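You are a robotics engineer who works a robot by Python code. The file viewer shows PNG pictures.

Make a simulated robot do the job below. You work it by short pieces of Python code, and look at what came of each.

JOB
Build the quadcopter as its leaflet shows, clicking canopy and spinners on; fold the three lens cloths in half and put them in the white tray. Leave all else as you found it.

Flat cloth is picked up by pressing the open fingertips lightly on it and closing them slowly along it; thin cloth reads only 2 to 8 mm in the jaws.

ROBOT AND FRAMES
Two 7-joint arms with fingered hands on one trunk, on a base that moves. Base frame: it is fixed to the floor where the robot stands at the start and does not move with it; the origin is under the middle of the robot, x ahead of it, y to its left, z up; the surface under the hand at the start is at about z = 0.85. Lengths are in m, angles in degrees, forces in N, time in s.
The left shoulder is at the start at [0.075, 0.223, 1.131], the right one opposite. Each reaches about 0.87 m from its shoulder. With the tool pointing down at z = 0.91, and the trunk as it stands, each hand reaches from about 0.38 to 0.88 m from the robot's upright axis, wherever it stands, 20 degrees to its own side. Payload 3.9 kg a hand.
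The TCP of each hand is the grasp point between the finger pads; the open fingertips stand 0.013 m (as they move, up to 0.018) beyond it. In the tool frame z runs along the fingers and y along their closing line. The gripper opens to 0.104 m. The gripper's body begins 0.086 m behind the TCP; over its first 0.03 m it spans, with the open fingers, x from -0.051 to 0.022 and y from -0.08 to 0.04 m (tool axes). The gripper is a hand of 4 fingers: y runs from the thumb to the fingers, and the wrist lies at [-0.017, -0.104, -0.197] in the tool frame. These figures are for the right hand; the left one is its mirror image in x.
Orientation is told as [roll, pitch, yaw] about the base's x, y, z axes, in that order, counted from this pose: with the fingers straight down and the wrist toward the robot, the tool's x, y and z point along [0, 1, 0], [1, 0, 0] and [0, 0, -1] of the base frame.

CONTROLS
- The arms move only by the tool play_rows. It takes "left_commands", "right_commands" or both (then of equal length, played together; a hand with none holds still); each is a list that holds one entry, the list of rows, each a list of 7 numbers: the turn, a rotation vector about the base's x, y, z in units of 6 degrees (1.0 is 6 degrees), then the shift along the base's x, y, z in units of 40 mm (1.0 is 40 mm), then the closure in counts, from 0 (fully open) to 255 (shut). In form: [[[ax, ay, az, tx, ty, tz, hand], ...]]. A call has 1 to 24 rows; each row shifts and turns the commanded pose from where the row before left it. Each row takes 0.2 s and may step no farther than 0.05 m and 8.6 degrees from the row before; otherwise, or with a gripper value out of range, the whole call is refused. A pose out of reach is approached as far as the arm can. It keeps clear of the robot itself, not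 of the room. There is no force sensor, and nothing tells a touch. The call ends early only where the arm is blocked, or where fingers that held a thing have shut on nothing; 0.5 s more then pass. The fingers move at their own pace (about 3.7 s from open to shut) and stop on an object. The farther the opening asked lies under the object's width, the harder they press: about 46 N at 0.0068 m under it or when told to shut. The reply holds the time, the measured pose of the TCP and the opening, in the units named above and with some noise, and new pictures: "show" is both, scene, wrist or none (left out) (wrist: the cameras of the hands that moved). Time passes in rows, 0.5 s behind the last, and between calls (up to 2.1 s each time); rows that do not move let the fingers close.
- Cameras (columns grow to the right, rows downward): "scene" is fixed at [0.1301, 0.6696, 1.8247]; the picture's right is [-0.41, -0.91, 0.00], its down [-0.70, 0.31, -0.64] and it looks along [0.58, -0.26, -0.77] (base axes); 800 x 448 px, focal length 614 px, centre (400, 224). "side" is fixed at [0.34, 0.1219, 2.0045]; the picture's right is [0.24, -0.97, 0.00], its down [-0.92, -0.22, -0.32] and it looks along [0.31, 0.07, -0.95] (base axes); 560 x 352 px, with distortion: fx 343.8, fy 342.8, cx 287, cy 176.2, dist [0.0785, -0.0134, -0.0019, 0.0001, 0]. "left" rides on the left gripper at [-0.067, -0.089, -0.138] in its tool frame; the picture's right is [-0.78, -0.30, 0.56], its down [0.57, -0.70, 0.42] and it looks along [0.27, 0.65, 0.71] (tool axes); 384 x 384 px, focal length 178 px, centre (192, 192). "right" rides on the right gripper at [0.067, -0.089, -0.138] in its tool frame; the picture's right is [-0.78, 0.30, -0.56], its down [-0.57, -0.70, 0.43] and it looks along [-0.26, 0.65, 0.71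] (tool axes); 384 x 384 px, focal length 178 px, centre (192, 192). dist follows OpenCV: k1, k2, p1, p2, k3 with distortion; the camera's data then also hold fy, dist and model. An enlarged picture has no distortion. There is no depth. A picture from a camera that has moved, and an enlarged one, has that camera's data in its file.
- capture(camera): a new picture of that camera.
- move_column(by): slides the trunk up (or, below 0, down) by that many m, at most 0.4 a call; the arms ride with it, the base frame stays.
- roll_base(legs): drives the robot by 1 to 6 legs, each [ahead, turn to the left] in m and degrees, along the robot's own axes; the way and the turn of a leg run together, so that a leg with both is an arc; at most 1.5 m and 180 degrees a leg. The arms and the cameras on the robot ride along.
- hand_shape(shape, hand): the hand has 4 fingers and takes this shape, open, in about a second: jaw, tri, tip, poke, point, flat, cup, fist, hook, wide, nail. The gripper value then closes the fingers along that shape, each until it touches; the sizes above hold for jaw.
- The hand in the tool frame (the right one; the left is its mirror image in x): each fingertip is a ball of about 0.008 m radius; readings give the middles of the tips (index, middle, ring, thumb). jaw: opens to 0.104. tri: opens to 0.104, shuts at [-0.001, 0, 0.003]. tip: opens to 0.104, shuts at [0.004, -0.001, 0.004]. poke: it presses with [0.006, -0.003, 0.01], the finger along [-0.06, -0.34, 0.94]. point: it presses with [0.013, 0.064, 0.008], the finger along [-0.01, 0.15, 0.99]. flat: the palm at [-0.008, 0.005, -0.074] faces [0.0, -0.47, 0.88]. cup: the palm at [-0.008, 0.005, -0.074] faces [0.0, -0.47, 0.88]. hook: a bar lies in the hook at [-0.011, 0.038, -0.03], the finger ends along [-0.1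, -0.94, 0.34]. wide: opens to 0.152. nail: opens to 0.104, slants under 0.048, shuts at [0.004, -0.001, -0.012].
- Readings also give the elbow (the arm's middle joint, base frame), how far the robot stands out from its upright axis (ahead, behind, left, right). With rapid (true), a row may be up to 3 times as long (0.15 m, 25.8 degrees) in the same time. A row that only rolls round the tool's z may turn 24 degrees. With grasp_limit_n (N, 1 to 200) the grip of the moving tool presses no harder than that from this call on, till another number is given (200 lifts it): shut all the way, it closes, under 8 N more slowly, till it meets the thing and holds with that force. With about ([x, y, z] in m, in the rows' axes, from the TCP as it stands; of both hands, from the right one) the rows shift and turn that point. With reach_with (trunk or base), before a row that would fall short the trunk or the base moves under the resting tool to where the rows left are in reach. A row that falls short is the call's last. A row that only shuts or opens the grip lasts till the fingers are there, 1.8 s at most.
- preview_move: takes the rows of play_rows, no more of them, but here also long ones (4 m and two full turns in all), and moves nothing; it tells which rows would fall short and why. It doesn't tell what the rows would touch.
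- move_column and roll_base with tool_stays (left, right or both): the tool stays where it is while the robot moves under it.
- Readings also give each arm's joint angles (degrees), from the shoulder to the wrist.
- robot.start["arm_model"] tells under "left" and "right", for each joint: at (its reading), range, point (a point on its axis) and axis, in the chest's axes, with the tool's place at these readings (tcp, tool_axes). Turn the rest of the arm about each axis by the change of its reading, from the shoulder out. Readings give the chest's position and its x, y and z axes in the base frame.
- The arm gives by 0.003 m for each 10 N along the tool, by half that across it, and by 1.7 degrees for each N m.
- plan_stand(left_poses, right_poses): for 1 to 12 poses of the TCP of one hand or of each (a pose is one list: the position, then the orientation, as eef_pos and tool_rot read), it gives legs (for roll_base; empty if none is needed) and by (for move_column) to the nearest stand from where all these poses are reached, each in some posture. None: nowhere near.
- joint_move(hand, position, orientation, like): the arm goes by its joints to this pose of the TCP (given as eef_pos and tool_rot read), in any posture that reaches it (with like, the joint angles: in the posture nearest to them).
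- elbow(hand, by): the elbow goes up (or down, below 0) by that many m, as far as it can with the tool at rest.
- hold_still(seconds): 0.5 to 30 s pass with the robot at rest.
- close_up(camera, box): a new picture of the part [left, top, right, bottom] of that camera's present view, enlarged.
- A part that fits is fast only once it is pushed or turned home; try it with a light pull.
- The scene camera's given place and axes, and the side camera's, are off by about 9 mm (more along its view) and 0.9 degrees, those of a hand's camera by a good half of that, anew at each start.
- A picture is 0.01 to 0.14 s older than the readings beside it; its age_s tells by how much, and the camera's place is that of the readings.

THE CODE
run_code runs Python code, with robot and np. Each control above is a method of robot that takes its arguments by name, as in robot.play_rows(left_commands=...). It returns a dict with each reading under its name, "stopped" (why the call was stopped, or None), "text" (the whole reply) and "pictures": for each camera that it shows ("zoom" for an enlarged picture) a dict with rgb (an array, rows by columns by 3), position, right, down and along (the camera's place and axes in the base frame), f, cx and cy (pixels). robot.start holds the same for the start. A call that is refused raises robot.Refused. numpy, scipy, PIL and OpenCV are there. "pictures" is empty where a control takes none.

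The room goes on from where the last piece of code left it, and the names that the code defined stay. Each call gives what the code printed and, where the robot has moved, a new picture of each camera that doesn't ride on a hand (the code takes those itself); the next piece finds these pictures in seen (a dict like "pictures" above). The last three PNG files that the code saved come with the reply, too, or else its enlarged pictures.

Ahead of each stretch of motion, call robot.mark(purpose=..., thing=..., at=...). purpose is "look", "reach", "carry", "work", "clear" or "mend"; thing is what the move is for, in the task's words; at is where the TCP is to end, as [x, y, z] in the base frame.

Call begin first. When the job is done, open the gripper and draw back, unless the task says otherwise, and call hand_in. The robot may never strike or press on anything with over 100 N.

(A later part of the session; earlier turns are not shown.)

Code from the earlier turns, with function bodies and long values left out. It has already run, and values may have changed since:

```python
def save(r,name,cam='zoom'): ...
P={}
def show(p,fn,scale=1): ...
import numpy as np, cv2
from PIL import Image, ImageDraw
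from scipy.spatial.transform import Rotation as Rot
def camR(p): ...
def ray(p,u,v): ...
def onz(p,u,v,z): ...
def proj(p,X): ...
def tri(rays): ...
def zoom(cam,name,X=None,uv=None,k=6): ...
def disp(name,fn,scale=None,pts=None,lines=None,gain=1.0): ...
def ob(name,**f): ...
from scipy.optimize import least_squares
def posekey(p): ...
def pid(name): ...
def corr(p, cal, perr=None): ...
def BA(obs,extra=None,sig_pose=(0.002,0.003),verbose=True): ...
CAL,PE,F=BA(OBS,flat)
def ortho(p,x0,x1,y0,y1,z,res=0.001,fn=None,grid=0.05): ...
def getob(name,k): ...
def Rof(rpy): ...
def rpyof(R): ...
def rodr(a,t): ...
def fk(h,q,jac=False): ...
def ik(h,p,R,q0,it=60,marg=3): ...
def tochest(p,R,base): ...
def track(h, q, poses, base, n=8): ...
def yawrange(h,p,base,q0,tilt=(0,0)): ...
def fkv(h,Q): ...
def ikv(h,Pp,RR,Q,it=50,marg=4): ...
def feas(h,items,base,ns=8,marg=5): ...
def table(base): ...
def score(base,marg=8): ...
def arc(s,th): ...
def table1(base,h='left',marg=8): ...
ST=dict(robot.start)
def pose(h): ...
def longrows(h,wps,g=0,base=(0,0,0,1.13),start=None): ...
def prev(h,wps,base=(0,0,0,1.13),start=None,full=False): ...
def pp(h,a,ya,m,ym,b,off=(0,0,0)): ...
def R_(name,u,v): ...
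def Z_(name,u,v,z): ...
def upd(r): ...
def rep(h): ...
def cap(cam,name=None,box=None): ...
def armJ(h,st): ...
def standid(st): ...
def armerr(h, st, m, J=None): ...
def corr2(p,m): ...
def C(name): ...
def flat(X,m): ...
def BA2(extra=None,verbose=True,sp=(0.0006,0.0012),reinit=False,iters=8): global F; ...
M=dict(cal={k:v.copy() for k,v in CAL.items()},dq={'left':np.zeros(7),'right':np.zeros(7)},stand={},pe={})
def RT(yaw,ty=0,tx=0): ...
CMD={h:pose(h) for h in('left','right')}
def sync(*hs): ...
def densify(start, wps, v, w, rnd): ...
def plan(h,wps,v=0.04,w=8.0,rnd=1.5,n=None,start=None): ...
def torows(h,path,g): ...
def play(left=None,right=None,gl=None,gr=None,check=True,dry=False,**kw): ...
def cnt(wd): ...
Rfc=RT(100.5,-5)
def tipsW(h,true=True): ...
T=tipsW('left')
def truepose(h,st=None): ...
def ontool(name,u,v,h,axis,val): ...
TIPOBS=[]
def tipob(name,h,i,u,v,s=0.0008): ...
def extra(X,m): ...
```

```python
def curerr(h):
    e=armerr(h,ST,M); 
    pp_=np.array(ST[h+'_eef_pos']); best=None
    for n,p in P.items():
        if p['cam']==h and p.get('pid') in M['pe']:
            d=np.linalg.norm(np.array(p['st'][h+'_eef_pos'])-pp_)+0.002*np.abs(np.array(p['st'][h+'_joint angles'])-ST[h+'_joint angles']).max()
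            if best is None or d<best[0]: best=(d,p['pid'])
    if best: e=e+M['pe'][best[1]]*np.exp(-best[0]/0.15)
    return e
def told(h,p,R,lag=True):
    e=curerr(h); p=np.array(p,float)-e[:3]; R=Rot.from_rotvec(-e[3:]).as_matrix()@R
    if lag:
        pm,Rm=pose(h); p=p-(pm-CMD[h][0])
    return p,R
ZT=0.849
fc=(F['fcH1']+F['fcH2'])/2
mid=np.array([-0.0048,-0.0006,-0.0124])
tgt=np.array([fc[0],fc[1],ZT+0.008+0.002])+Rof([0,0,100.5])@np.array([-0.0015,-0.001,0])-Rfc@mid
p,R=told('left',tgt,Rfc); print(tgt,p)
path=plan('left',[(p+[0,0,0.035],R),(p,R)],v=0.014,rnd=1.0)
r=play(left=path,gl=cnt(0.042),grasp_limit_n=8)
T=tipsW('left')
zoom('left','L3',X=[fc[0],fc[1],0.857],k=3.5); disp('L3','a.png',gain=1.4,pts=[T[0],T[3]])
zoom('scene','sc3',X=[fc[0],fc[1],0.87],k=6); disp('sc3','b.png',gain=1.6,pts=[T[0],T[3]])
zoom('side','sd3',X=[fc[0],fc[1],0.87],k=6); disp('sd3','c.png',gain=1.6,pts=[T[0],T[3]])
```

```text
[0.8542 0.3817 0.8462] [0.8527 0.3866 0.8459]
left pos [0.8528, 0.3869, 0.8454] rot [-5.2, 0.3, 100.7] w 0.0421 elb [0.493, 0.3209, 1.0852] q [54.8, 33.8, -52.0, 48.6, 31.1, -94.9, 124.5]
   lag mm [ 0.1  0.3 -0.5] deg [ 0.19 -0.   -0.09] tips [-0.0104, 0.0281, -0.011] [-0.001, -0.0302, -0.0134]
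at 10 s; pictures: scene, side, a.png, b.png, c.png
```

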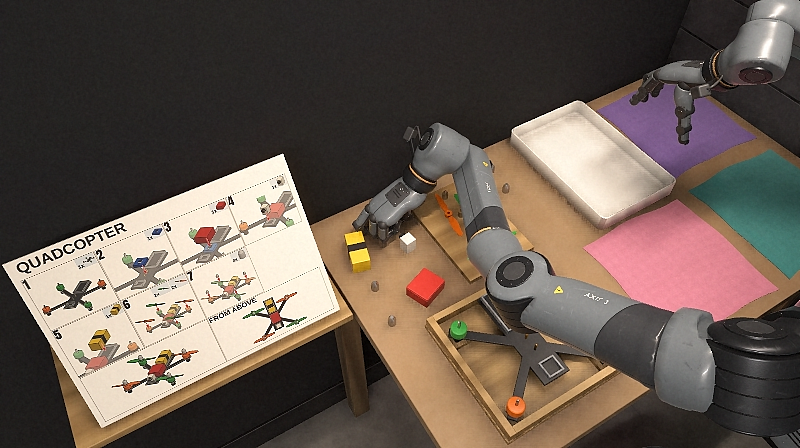

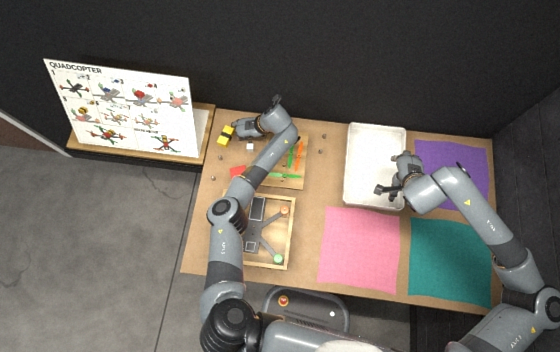

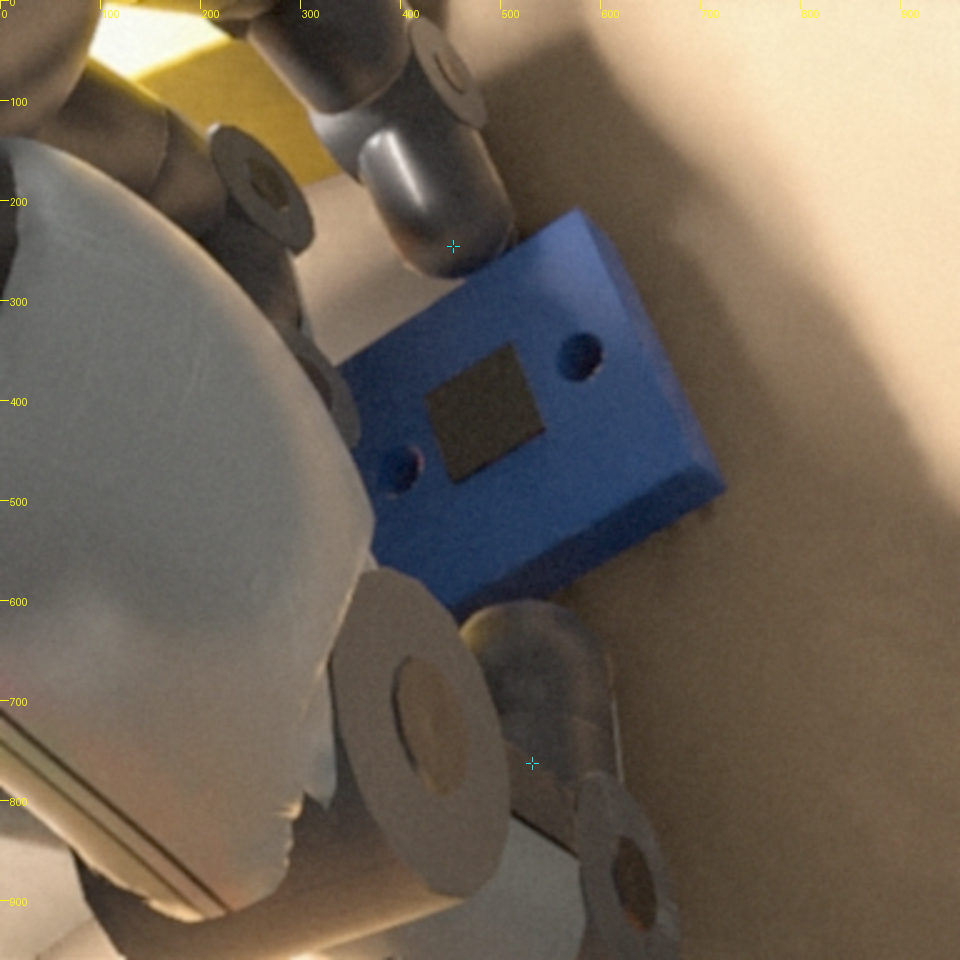

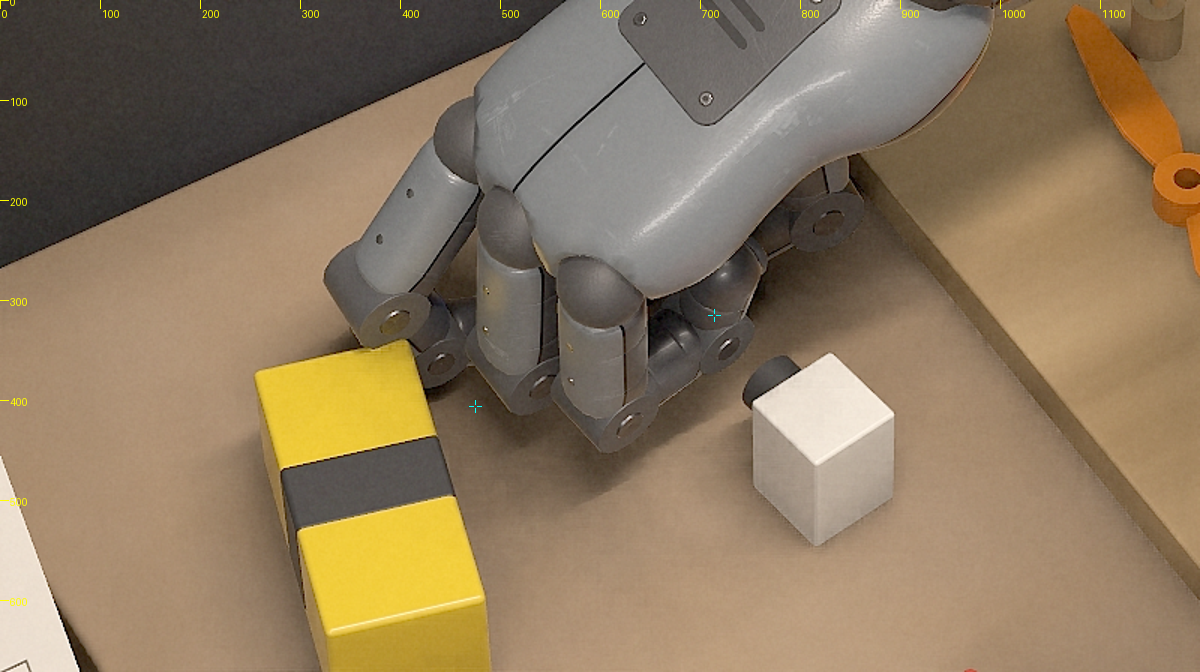

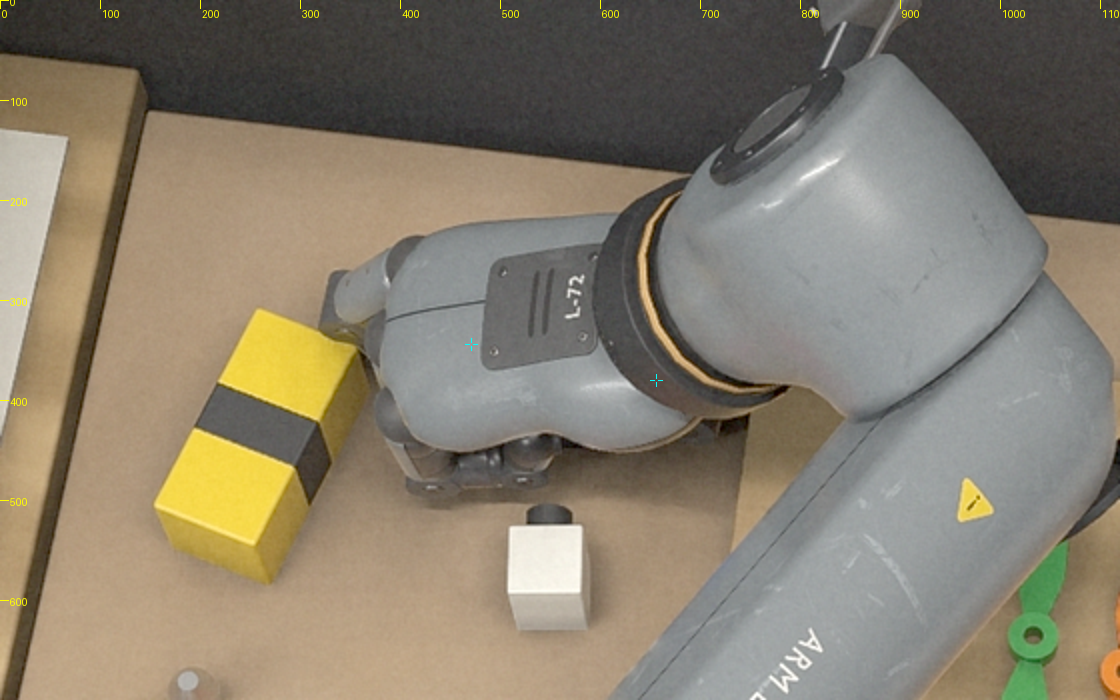

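```python
def disp(name,fn,scale=None,pts=None,lines=None,gain=1.0,crop=None):
    p=P[name] if isinstance(name,str) else name
    if scale is None: scale={'scene':1.5,'side':2,'left':2.5,'right':2.5}[p['cam']]
    p['scale']=scale
    a=np.clip(255*(p['rgb']/255.0)**(1/gain),0,255).astype('uint8')
    im=Image.fromarray(a); im=im.resize((int(round(im.width*scale)),int(round(im.height*scale))),Image.BICUBIC)
    d=ImageDraw.Draw(im)
    for x in range(0,im.width,100): d.line([x,0,x,8],fill=(255,255,0)); d.text((x+2,8),str(x),fill=(255,255,0))
    for y in range(0,im.height,100): d.line([0,y,8,y],fill=(255,255,0)); d.text((10,y-4),str(y),fill=(255,255,0))
    if pts is not None or lines is not None: q=Cn(p)
    if pts is not None:
        for X in pts:
            u,v=proj(q,X)*scale
            d.line([u-6,v,u-2,v],fill=(0,255,255)); d.line([u+2,v,u+6,v],fill=(0,255,255)); d.line([u,v-6,u,v-2],fill=(0,255,255)); d.line([u,v+2,u,v+6],fill=(0,255,255))
    if lines is not None:
        for L in lines:
            uv=proj(q,np.array(L))*scale
            d.line([tuple(x) for x in uv],fill=(0,255,255))
    im.save(fn)
def sterr(h,st):
    e=armerr(h,st,M); pp_=np.array(st[h+'_eef_pos']); best=None
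    for n,p in P.items():
        if p['cam']==h and p.get('pid') in M['pe']:
            d=np.linalg.norm(np.array(p['st'][h+'_eef_pos'])-pp_)+0.002*np.abs(np.array(p['st'][h+'_joint angles'])-st[h+'_joint angles']).max()
            if best is None or d<best[0]: best=(d,p['pid'])
    if best: e=e+M['pe'][best[1]]*np.exp(-best[0]/0.15)
    return e
def curerr(h): return sterr(h,ST)
def Cn(p):
    if isinstance(p,str): p=P[p]
    h=p['cam']
    if h in('scene','side'): return corr(p,M['cal'])
    e=sterr(h,p['st']); r=np.array(p['position'])-np.array(p['st'][h+'_eef_pos'])
    return corr(p,M['cal'],np.r_[e[:3]+np.cross(e[3:],r),e[3:]])
C=Cn
def truepose(h,st=None):
    st=st or ST; p=np.array(st[h+'_eef_pos']); R=Rof(st[h+'_tool_rot']); e=sterr(h,st); return p+e[:3],Rot.from_rotvec(e[3:]).as_matrix()@R
def tipsW(h):
    p,R=truepose(h); return p+np.array(ST[h+'_fingertips'])@R.T
def circ(c,r,n=40,R=np.eye(3)):
    t=np.linspace(0,2*np.pi,n); return np.array(c)+np.stack([r*np.cos(t),r*np.sin(t),0*t],1)@R.T
def ball(c,r,name): return circ(c,r,R=(lambda d:np.stack([np.cross(d,[0,0,1.])/np.linalg.norm(np.cross(d,[0,0,1.])),np.cross(d,np.cross(d,[0,0,1.]))/np.linalg.norm(np.cross(d,[0,0,1.])),d],1))((c-C(name)['position'])/np.linalg.norm(c-C(name)['position'])))
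ob('L3',fcFL=(579,207),fcFR=(706,458),fcH1=(580,357))
BA2(extra,verbose=False); print(M['pe'][pid('L3')],M['cal']['left'],F['fcH1'],F['fcNRb'])
T=tipsW('left'); print(T)
disp('L3','a.png',gain=1.4,pts=[F['fcH1'],F['fcH2'],F['fcFL'],F['fcFR']],lines=[ball(T[0],0.008,'L3'),ball(T[3],0.008,'L3')])
```

```text
[-0.0002 -0.0003 -0.0001 -0.      0.     -0.0003] [-0.001   0.0011 -0.0061  0.0029  0.0039 -0.0003] [0.8682 0.385  0.8574] [0.8412 0.3618 0.8485]
[[0.8571 0.4112 0.8574]
 [0.8385 0.3759 0.8894]
 [0.8203 0.3679 0.897 ]
 [0.8581 0.3521 0.8586]]
at 10 s; pictures: a.png
```

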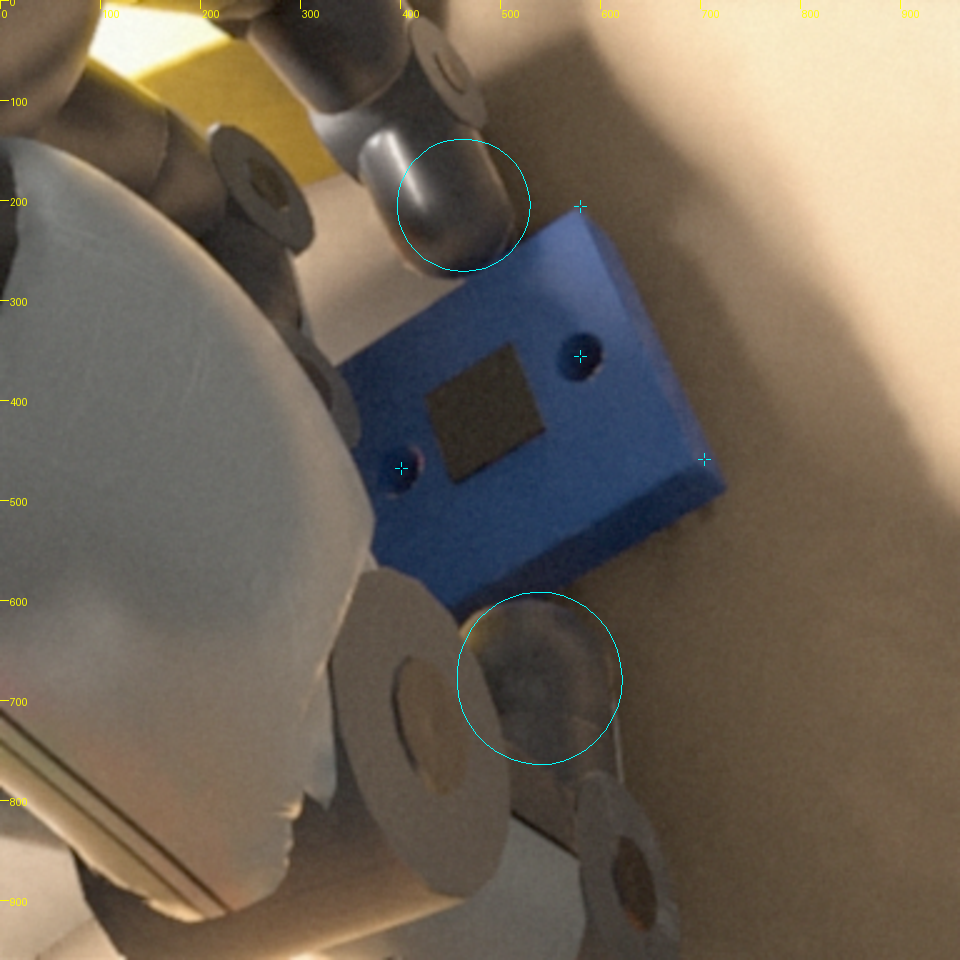

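```python
def rel(h,d,n=1,R=None):
    p,Rr=CMD[h]; d=np.array(d,float)
    return [(p+d*(i+1)/n,Rr) for i in range(n)]
r=play(left=rel('left',[0,0,-0.002]))
r=play(left=rel('left',[0,0,0],2),gl=255,grasp_limit_n=8)
zoom('left','L4',X=[fc[0],fc[1],0.857],k=3.5); disp('L4','a.png',gain=1.4,pts=[F['fcH1'],F['fcH2'],F['fcFL'],F['fcFR']])
```

```text
left pos [0.8532, 0.3869, 0.8437] rot [-5.3, 0.4, 100.8] w 0.0421 elb [0.493, 0.3209, 1.0852] q [54.7, 33.7, -52.1, 48.3, 31.1, -94.5, 124.6]
   lag mm [ 0.5  0.3 -0.2] deg [ 0.11 -0.12  0.01] tips [-0.0104, 0.0281, -0.011] [-0.001, -0.0302, -0.0134]
left pos [0.8534, 0.3864, 0.8439] rot [-5.3, 0.4, 100.8] w 0.0316 elb [0.494, 0.3199, 1.0849] q [54.8, 33.6, -52.1, 48.2, 31.1, -94.5, 124.5]
   lag mm [ 0.7 -0.2  0. ] deg [ 0.11 -0.12  0.01] tips [-0.0084, 0.0224, -0.0123] [0.0002, -0.0245, -0.0127]
at 12 s; pictures: scene, side, a.png
```

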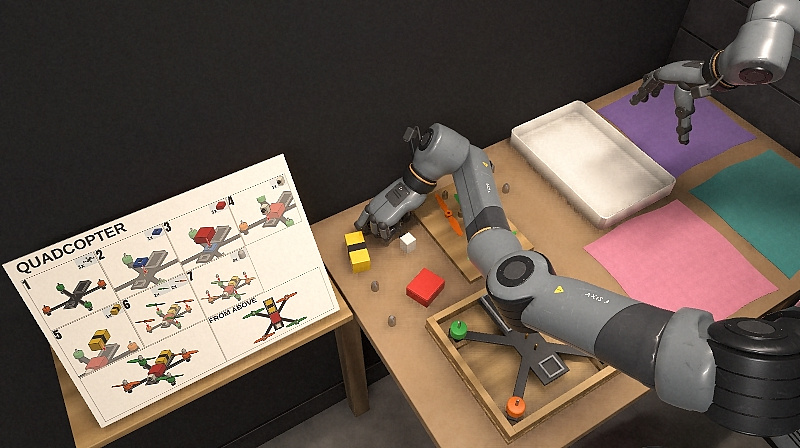

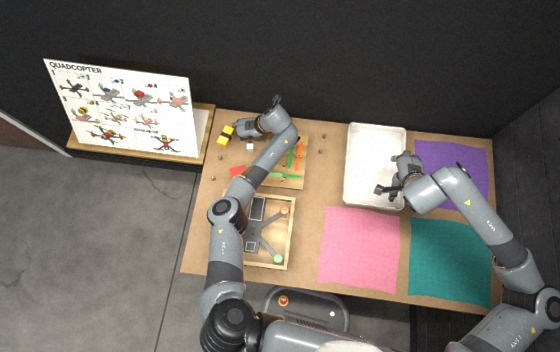

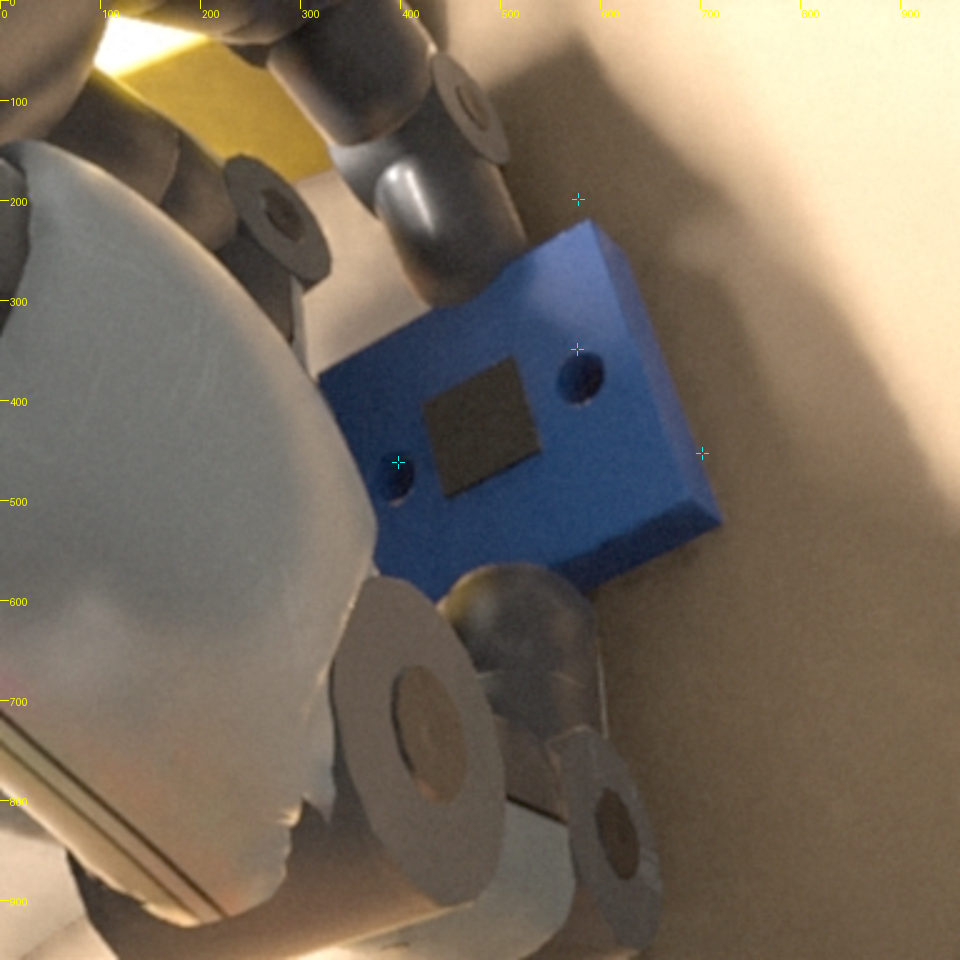

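```python
robot.mark(purpose='carry',thing='blue board of the quadcopter',at=[0.502,0.264,0.875])
ctr=(F['pinB']+F['pinF'])/2; FY=np.degrees(np.arctan2(*(F['mFR']+F['mFL']-F['mNR']-F['mNL'])[[1,0]])); print(ctr,FY)
p0,Rr=CMD['left']
path=rel('left',[0,0,0.024],3)
path+=plan('left',[(p0+[-0.005,0,0.075],RT(95,-5)),([0.68,0.33,0.975],RT(10,-5)),([0.53,0.275,0.96],RT(-68,-5)),([ctr[0]+0.004,ctr[1],0.92],RT(-78,-5))],v=0.045,w=8.4,start=path[-1])
print(len(path))
r=play(left=path)
zoom('left','L5',X=truepose('left')[0]+[0,0,-0.003],k=3); disp('L5','a.png',gain=1.4,pts=[F['pinB'],F['pinF']])
zoom('scene','sc5',X=truepose('left')[0],k=6); disp('sc5','b.png',gain=1.4)
zoom('side','sd5',X=truepose('left')[0],k=6); disp('sd5','c.png',gain=1.4)
```

```text
[0.5019 0.264  0.8946] 6.5347460115026355
27
left pos [0.5068, 0.2639, 0.92] rot [-4.9, -0.1, -77.9] w 0.0316 elb [0.2959, 0.4479, 1.3722] q [-22.9, 132.6, -20.9, 127.5, -0.5, 34.7, 61.8]
   lag mm [ 0.9 -0.1  0. ] deg [-0.08 -0.12  0.1 ] tips [-0.0084, 0.0224, -0.0123] [0.0002, -0.0245, -0.0127]
at 18 s; pictures: scene, side, a.png, b.png, c.png
```

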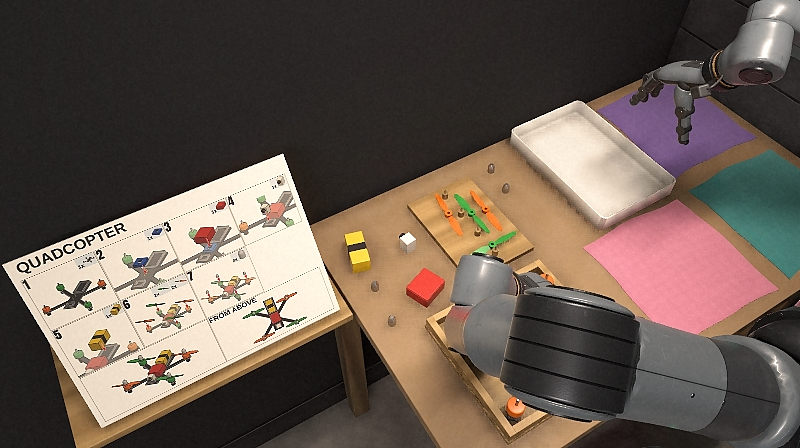

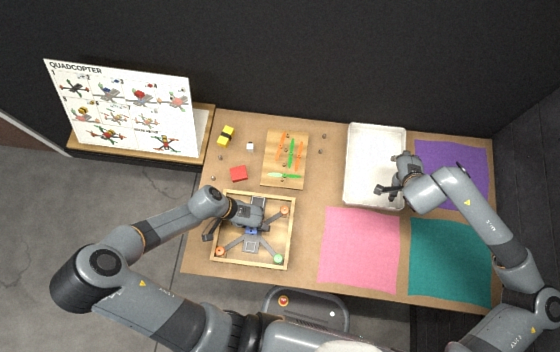

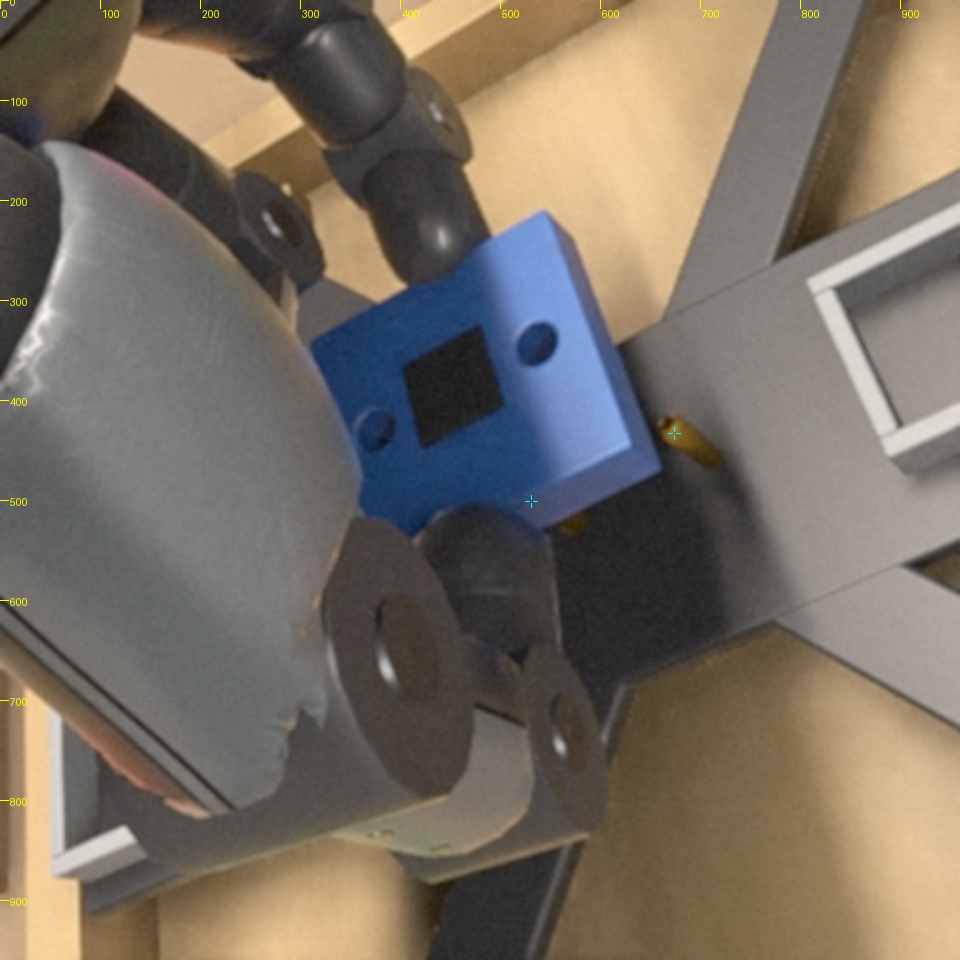

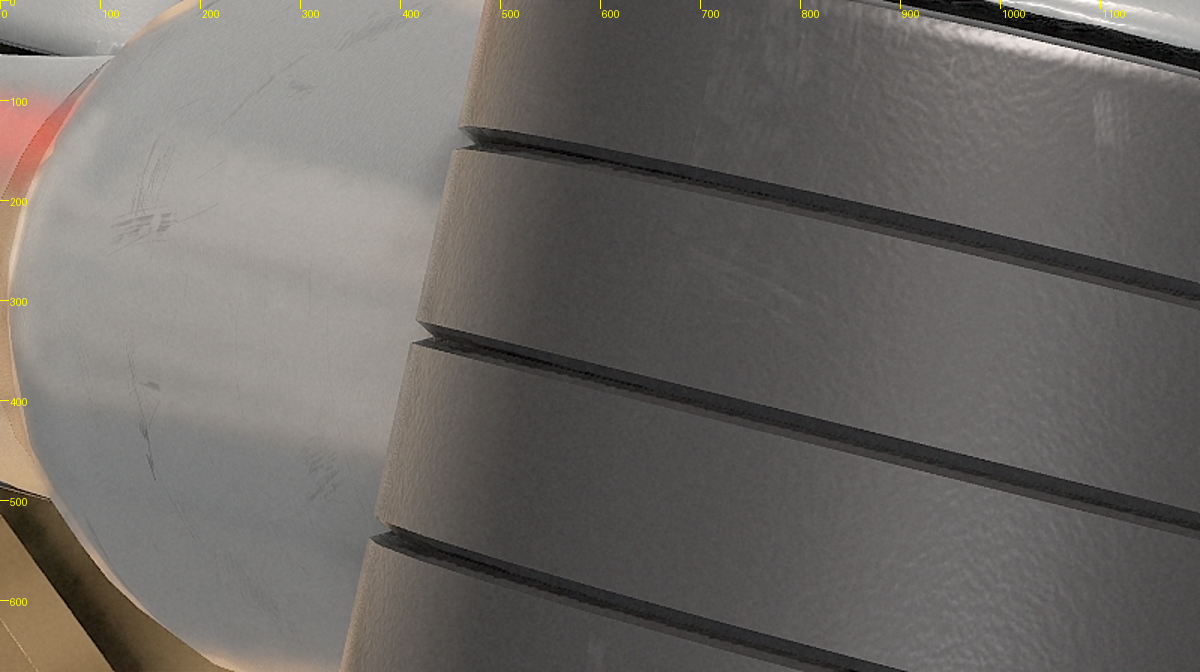

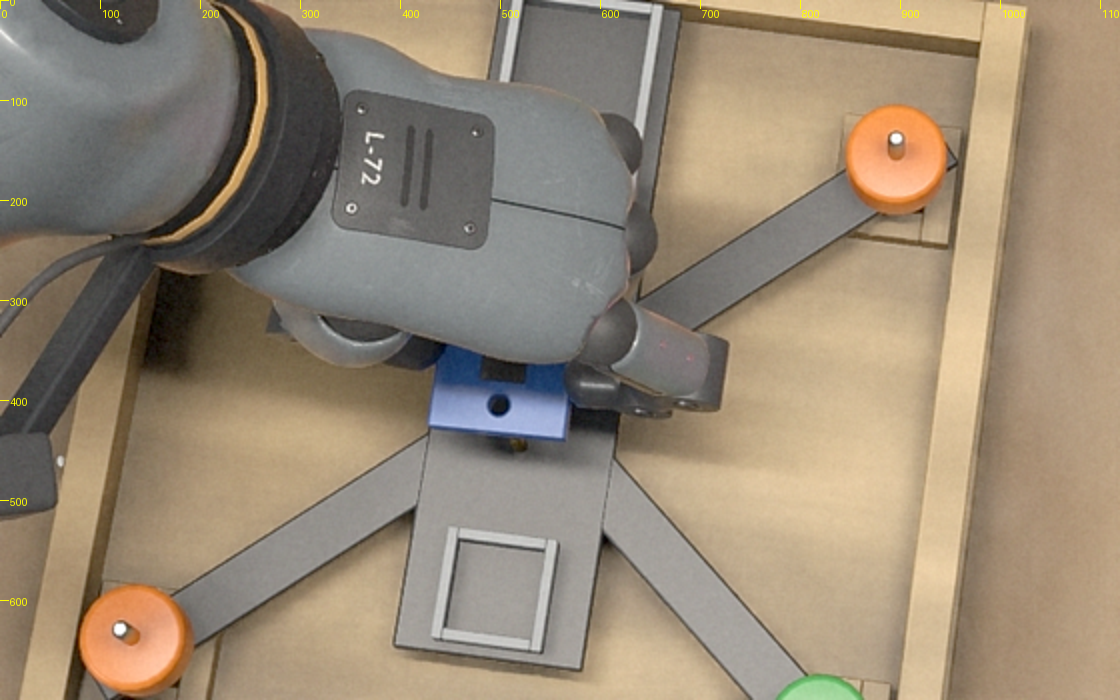

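```python
zoom('left','L5b',X=(F['sFL']+F['sNR'])/2,k=4); disp('L5b','a.png',pts=[F[k] for k in('sFL','sFR','sNL','sNR','pNL','pNR')])
cap('left','L5w'); disp('L5w','b.png',pts=[F[k] for k in('mFL','mFR','mNL','mNR','bNL','bFL')])
zoom('left','L5c',X=truepose('left')[0]+[-0.008,0,0.005],k=5); disp('L5c','c.png',gain=1.3)
```

```text
at 18 s; pictures: a.png, b.png, c.png
```

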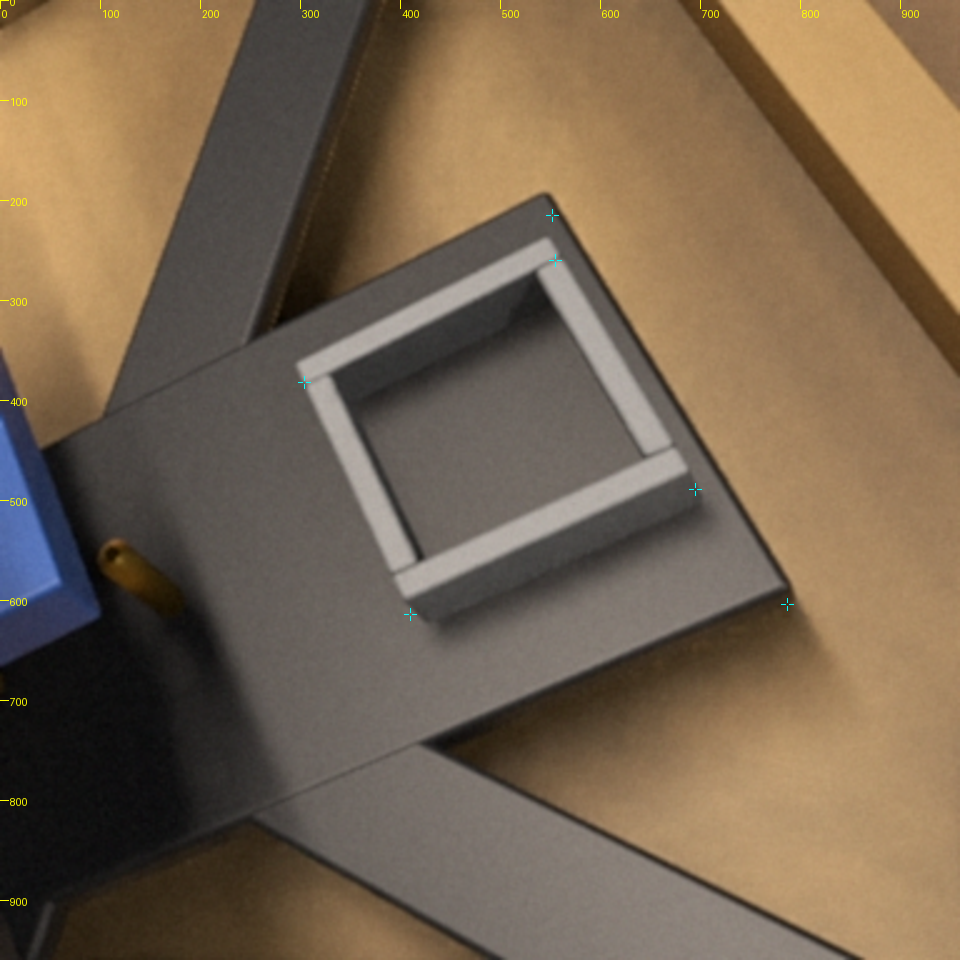

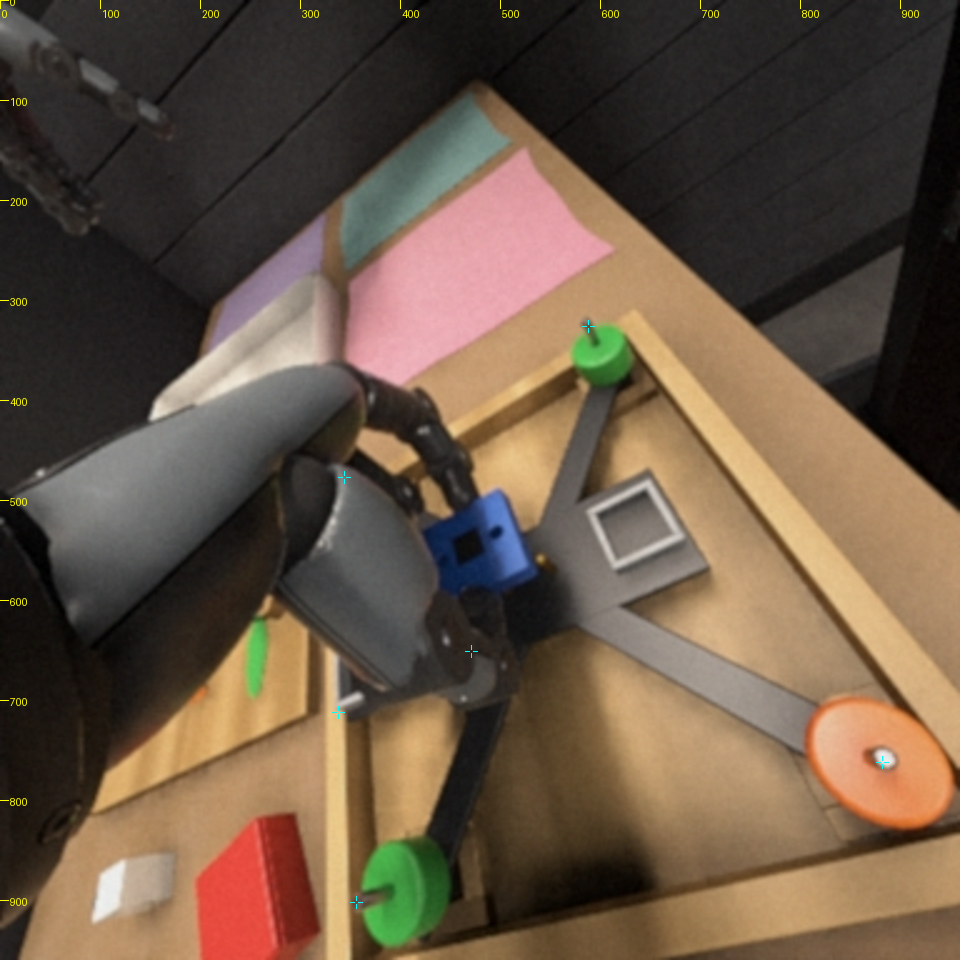

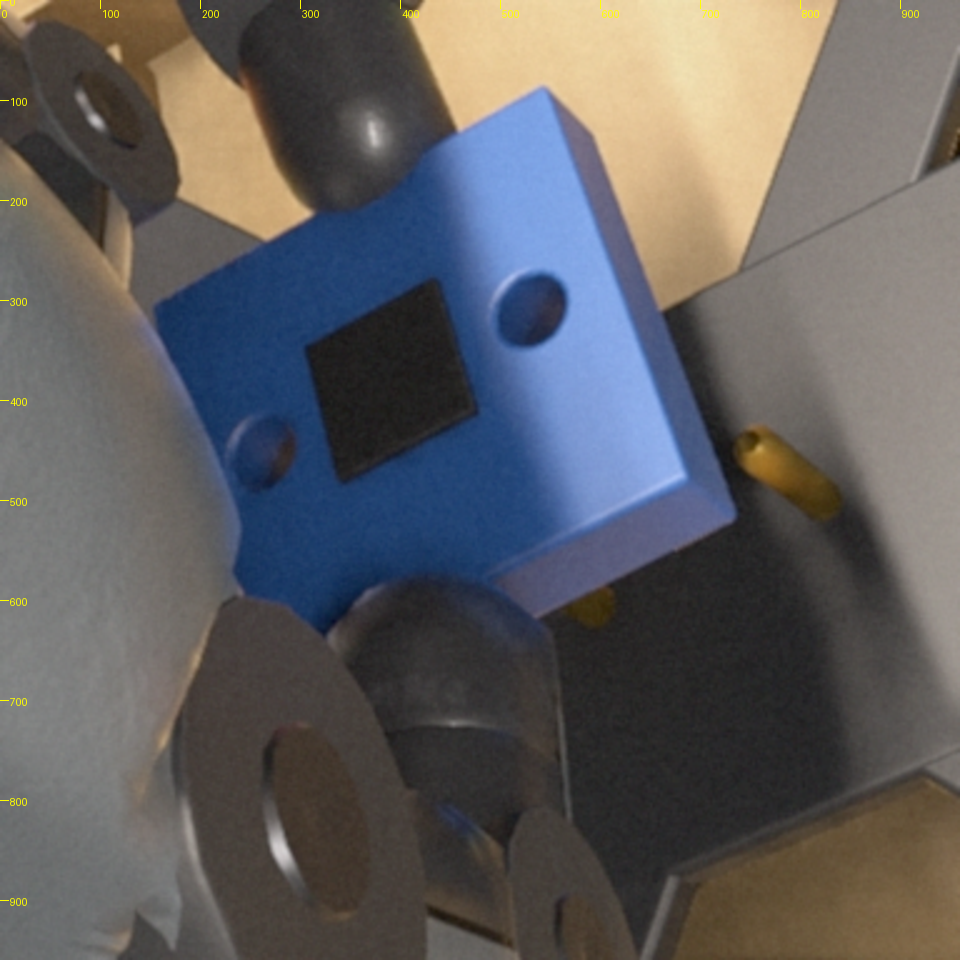

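```python
def crop(name,fn,box,mag=4,gain=1.0):
    # box in displayed coords; labels in displayed coords
    p=P[name]; s=p['scale']; l,t,r_,b=box
    a=np.clip(255*(p['rgb']/255.0)**(1/gain),0,255).astype('uint8')
    im=Image.fromarray(a).resize((int((r_-l)*mag),int((b-t)*mag)),Image.BICUBIC,box=(l/s,t/s,r_/s,b/s)); d=ImageDraw.Draw(im)
    st=20 if mag<6 else 10
    for x in range(int(np.ceil(l/st)*st),int(r_),st): d.line([(x-l)*mag,0,(x-l)*mag,8],fill=(255,255,0)); d.text(((x-l)*mag+2,8),str(x),fill=(255,255,0))
    for y in range(int(np.ceil(t/st)*st),int(b),st): d.line([0,(y-t)*mag,8,(y-t)*mag],fill=(255,255,0)); d.text((10,(y-t)*mag-4),str(y),fill=(255,255,0))
    if fn: im.save(fn)
    return im
def multi(cam,prefix,keys,fn,k=6,half=100,mag=2):
    # small tiles around known features; tile centre = prediction; returns info for offsets
    ims=[]; info={}
    for key in keys:
        X=F[key]; n=prefix+'_'+key; p=zoom(cam,n,X=X,k=k); s={'scene':1.5,'side':2,'left':2.5,'right':2.5}[cam]; p['scale']=s
        u,v=proj(C(n),X)*s; l,t=u-half,v-half
        im=Image.fromarray(p['rgb'].astype('uint8')).transform((int(2*half*mag),)*2,Image.EXTENT,(l/s,t/s,(l+2*half)/s,(t+2*half)/s),Image.BICUBIC)
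        d=ImageDraw.Draw(im); c=half*mag; d.line([c-12,c,c-5,c],fill=(0,255,255)); d.line([c+5,c,c+12,c],fill=(0,255,255)); d.line([c,c-12,c,c-5],fill=(0,255,255)); d.line([c,c+5,c,c+12],fill=(0,255,255)); d.text((4,4),key,fill=(255,255,0))
        info[key]=(n,l,t,len(ims)); ims.append(im)
    W=int(2*half*mag); nc=min(3,len(ims)); out=Image.new('RGB',(W*nc,W*int(np.ceil(len(ims)/nc))))
    for i,im in enumerate(ims): out.paste(im,((i%nc)*W,(i//nc)*W))
    out.save(fn); MULTI[prefix]=(info,W,nc,mag)
MULTI={}
def obm(prefix,**f):
    info,W,nc,mag=MULTI[prefix]
    for k,(x,y) in f.items():
        n,l,t,i=info[k]; ob(n,**{k:(l+(x-(i%nc)*W)/mag,t+(y-(i//nc)*W)/mag)})
multi('left','L5m',['mNL','mFL','mNR','bFL','camNR','canFR'],'a.png')
crop('sd5','b.png',(400,330,620,470),5)
```

```text
at 18 s; pictures: a.png, b.png
```

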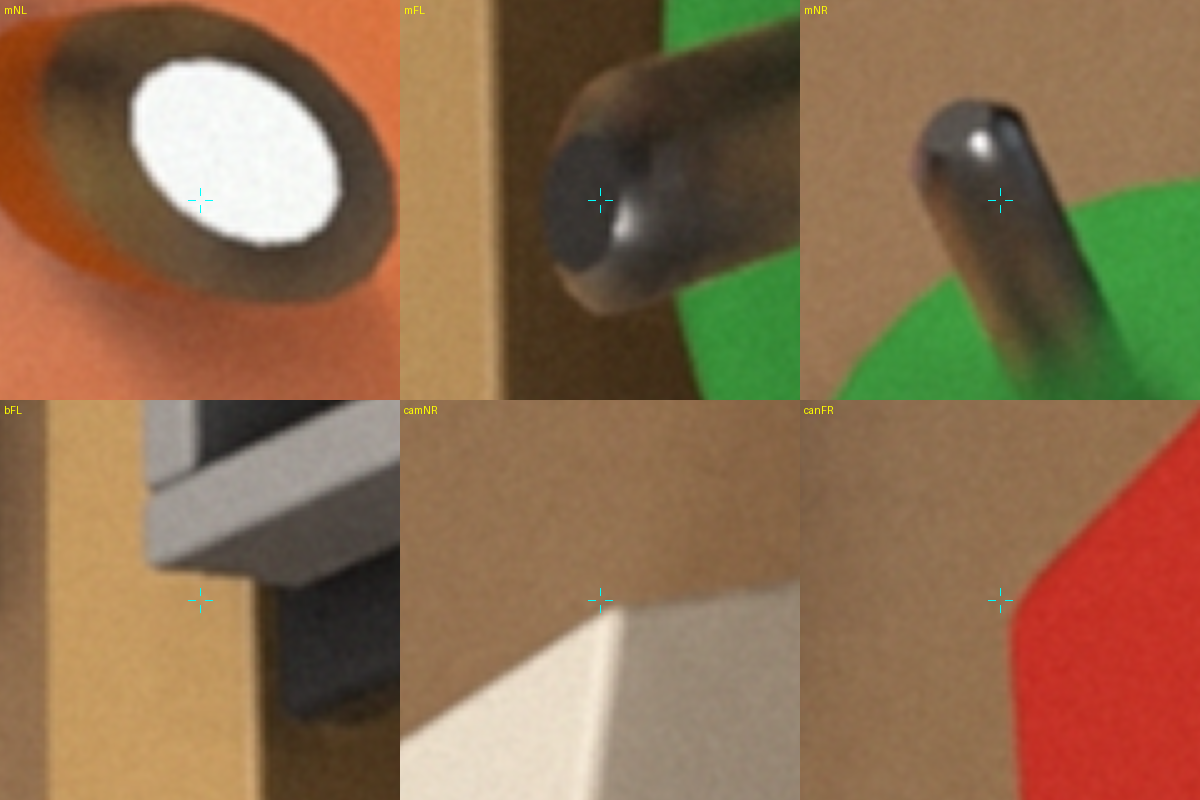

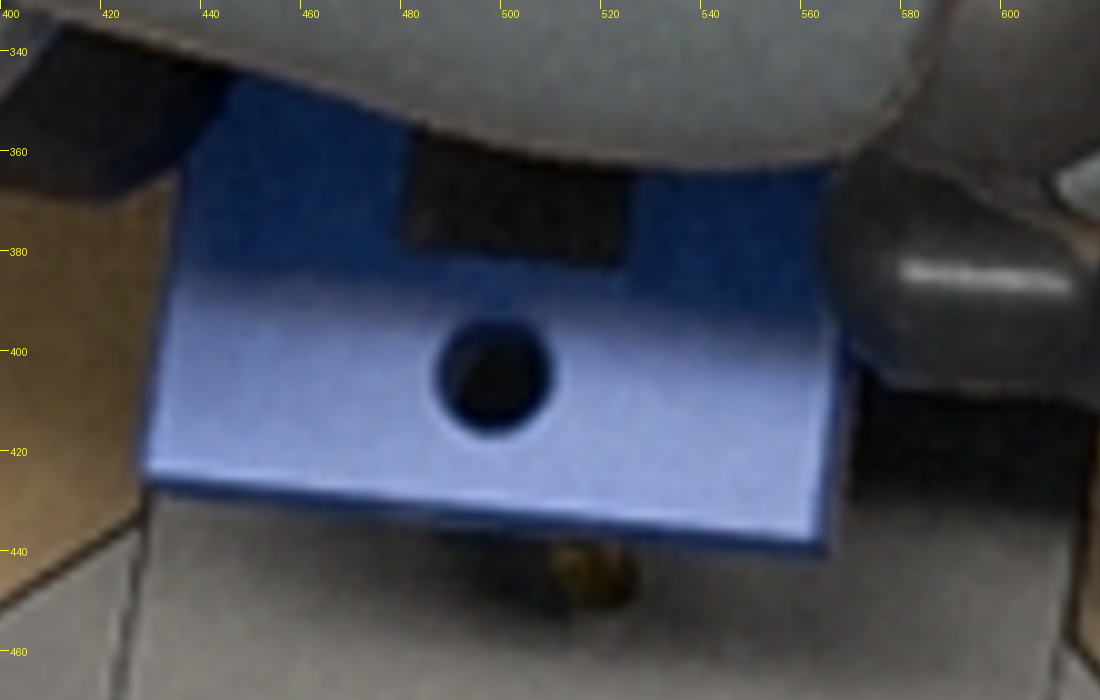

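```python
obm('L5m',mNL=(236,152),mFL=(581,203),mNR=(957,127),bFL=(147,568),camNR=(620,605))
ob('L5b',sFR=(295,363),sNR=(549,236),sNL=(689,469),sFL=(406,599),pNR=(546,192),pNL=(790,586))
ob('L5c',pinF=(750,441))
ob('sd5',mFR=(896,138),mNL=(120.5,629))
BA2(extra)
def fitpose(obs,model,x0,prior=None,verbose=True):
    # obs: list of (pic, key, u, v) displayed coords; model: key->xyz; x0=(p,R)
    qs={n:C(n) for n in {o[0] for o in obs}}
    def res(x,raw=False):
        R=Rot.from_rotvec(x[3:]).as_matrix()@x0[1]; r=[]
        for n,k,u,v in obs:
            X=x0[0]+x[:3]+R@np.array(model[k]); q=qs[n]; e=proj(q,X)-np.array([u,v])/P[n]['scale']
            r+=list(e*np.linalg.norm(X-q['position'])/q['f']*1000 if raw else e/0.7)
        if prior is not None and not raw: r+=list(x/np.array(prior))
        return np.array(r)
    s=least_squares(res,np.zeros(6),x_scale=1e-3); R=Rot.from_rotvec(s.x[3:]).as_matrix()@x0[1]
    if verbose:
        sd=np.sqrt(np.diag(np.linalg.inv(s.jac.T@s.jac)))
        print('pos',x0[0]+s.x[:3],'rpy',Rot.from_matrix(R).as_euler('xyz',degrees=True).round(2),'sd mm',(sd[:3]*1000).round(2),'deg',np.degrees(sd[3:]).round(2),'res mm',res(s.x,True).round(2))
    return x0[0]+s.x[:3],R
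def Rz(a): return Rot.from_euler('z',a,degrees=True).as_matrix()
print('fc size',np.linalg.norm(F['fcFL']-F['fcFR']),np.linalg.norm(F['fcFL']-F['fcNL']),np.linalg.norm(F['fcH1']-F['fcH2']),'pins',np.linalg.norm(F['pinB']-F['pinF']))
a=0.018
FCM=dict(NR=[-a,-a,0.008],NL=[-a,a,0.008],FR=[a,-a,0.008],FL=[a,a,0.008],NRb=[-a,-a,0],NLb=[-a,a,0],hN=[-.012,0,.008],hF=[.012,0,.008])
o1_=[('L5c','NR',545,86),('L5c','NL',686,478),('L5c','FR',154,306),('L5c','NRb',594,136),('L5c','NLb',737,517),('L5c','hN',530.5,309.5),('L5c','hF',261,452)]
o2_=[('sd5','NL',428.5,424.7),('sd5','NR',564,437.7),('sd5','hN',498.8,405.3)]
x0=(np.array([0.502,0.264,0.925]),Rz(FY))
fitpose(o1_,FCM,x0); pb,Rb=fitpose(o1_+o2_,FCM,x0)
print(F['pinF'],F['pinB'],F['pNL'],F['pNR'],F['sNL'],truepose('left')[0])
```

```text
L1a 0.56; L1b 0.37; L1c 0.53; L2a 0.48; L2b 0.44; L2c 0.25; L3 0.55; L5b 0.60; L5c 0.09; L5m_bFL 0.14; L5m_camNR 0.09; L5m_mFL 0.07; L5m_mNL 0.08; L5m_mNR 0.28; LF 0.77; LQ 0.56; R1 1.17; RQ 0.43; scF 0.42; scM 0.29; scM2 0.29; scP 0.47; scP2 0.30; scQ 0.29; sd5 0.10; sdF 0.38; sdM 0.28; sdM2 0.61; sdP 0.57; sdQ 0.37
scene [ 8.1  0.5 22.5] [ 0.75  0.48 -0.33] +- [2.3 1.8 2.9]
side [ 1.7 -2.9  1.4] [-0.15 -0.33  0.32] +- [2.7 2.7 3.4]
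left [-1.2  0.8 -5.2] [ 0.26  0.09 -0.14] +- [0.6 0.7 1.2]
right [6.  3.4 5.7] [ 0.03 -0.18  0.07] +- [2.8 2.2 2.7]
dq [ 0.4  -0.62 -0.22 -0.4  -0.67 -0.46 -0.06] [-0.05  0.21 -0.01 -0.1  -0.1   0.06 -0.04] stand {1: array([-0.0009, -0.0004,  0.0004])}
0 left [0.1 0.3 0.1] [-0.03  0.    0.02] | 1 right [-0.2 -0.3 -0.3] [-0.02  0.02  0.01] | 2 left [ 0.2  0.4 -0.1] [0.01 0.01 0.02] | 3 right [0.3 0.2 0.3] [ 0.02 -0.02 -0.01] | 4 left [ 0.2 -0.2  0.7] [ 0.01  0.   -0.02] | 5 left [-0.3 -0.3 -0. ] [-0.    0.   -0.01] | 6 left [-0.2  0.1 -0.5] [ 0.01 -0.03  0.  ] | 
fc size 0.03577337881453951 0.03754259182801553 0.02406699529210415 pins 0.02420712768931286
pos [0.5037 0.2703 0.9304] rpy [ 3.51 -2.49  9.41] sd mm [0.25 0.32 0.5 ] deg [0.39 0.35 0.16] res mm [-0.11 -0.1   0.01 -0.13  0.32 -0.14 -0.34  0.06 -0.17  0.34  0.46 -0.35 -0.16  0.3 ]
pos [0.5053 0.2683 0.9272] rpy [ 1.89 -3.33  9.47] sd mm [0.13 0.16 0.25] deg [0.36 0.34 0.16] res mm [-0.29  0.22  0.06 -0.12  0.52 -0.37 -0.76  0.18 -0.41  0.13  0.53 -0.24  0.23  0.05 -0.92  0.06 -0.5  -0.43 -0.74  0.59]
[0.4922 0.2637 0.8973] [0.5162 0.2664 0.8973] [0.4319 0.2825 0.8812] [0.4378 0.2316 0.8807] [0.4356 0.2719 0.8897] [0.5106 0.267  0.9191]
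at 18 s; pictures: none, as the robot has not moved
```

```python
for k in('hN','NL','NR'):
    print(k,tri([R_(o[0],o[2],o[3]) for o in o1_+o2_ if o[1]==k]))
for k in ['fcFL','fcFR','fcNR','fcNL','fcH1','fcH2','fcNLb','fcNRb']: print(k,F[k])
for a,th in[(0.018,0.008),(0.018,0.009),(0.0183,0.009),(0.0185,0.009),(0.0185,0.008)]:
    m_=dict(NR=[-a,-a,th],NL=[-a,a,th],FR=[a,-a,th],FL=[a,a,th],NRb=[-a,-a,0],NLb=[-a,a,0],hN=[-.012,0,th],hF=[.012,0,th]); print(a,th); fitpose(o1_+o2_,m_,x0)
```

```text
hN (array([0.494 , 0.2655, 0.9337]), [np.float64(0.05), np.float64(0.05)])
NL (array([0.4847, 0.2821, 0.9333]), [np.float64(0.09), np.float64(0.09)])
NR (array([0.49  , 0.2467, 0.933 ]), [np.float64(0.05), np.float64(0.05)])
fcFL [0.8726 0.405  0.8595]
fcFR [0.8798 0.37   0.8588]
fcNR [0.8421 0.3631 0.8594]
fcNL [0.8358 0.3979 0.8594]
fcH1 [0.8692 0.3862 0.8598]
fcH2 [0.8456 0.3817 0.8597]
fcNLb [0.8355 0.3983 0.8512]
fcNRb [0.8424 0.363  0.851 ]
0.018 0.008
pos [0.5053 0.2683 0.9272] rpy [ 1.89 -3.33  9.47] sd mm [0.13 0.16 0.25] deg [0.36 0.34 0.16] res mm [-0.29  0.22  0.06 -0.12  0.52 -0.37 -0.76  0.18 -0.41  0.13  0.53 -0.24  0.23  0.05 -0.92  0.06 -0.5  -0.43 -0.74  0.59]
0.018 0.009
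pos [0.5055 0.268  0.926 ] rpy [ 1.21 -2.78  9.44] sd mm [0.13 0.17 0.25] deg [0.35 0.33 0.16] res mm [-0.53  0.03 -0.04 -0.15  0.48 -0.44 -0.54  0.36 -0.09  0.33  0.4  -0.31  0.24  0.04 -0.68 -0.04 -0.29 -0.56 -0.52  0.49]
0.0183 0.009
pos [0.5057 0.2679 0.9257] rpy [ 2.26 -2.54  9.46] sd mm [0.13 0.17 0.25] deg [0.34 0.33 0.16] res mm [-0.4  -0.11 -0.03 -0.17  0.34 -0.31 -0.35  0.3   0.01  0.44  0.22 -0.29  0.17  0.08 -0.72 -0.01  0.31 -0.41 -0.2   0.28]
0.0185 0.009
pos [0.5059 0.2679 0.9255] rpy [ 2.94 -2.39  9.48] sd mm [0.13 0.17 0.25] deg [0.34 0.32 0.15] res mm [-0.31 -0.21 -0.02 -0.19  0.24 -0.23 -0.22  0.26  0.08  0.5   0.1  -0.27  0.12  0.1  -0.75  0.01  0.71 -0.31  0.01  0.14]
0.0185 0.008
pos [0.5058 0.2681 0.9267] rpy [ 3.6  -2.95  9.48] sd mm [0.13 0.16 0.25] deg [0.34 0.32 0.15] res mm [-0.06 -0.01  0.08 -0.16  0.29 -0.16 -0.45  0.08 -0.26  0.28  0.24 -0.19  0.11  0.12 -0.99  0.11  0.49 -0.18 -0.23  0.24]
at 18 s; pictures: none, as the robot has not moved
```

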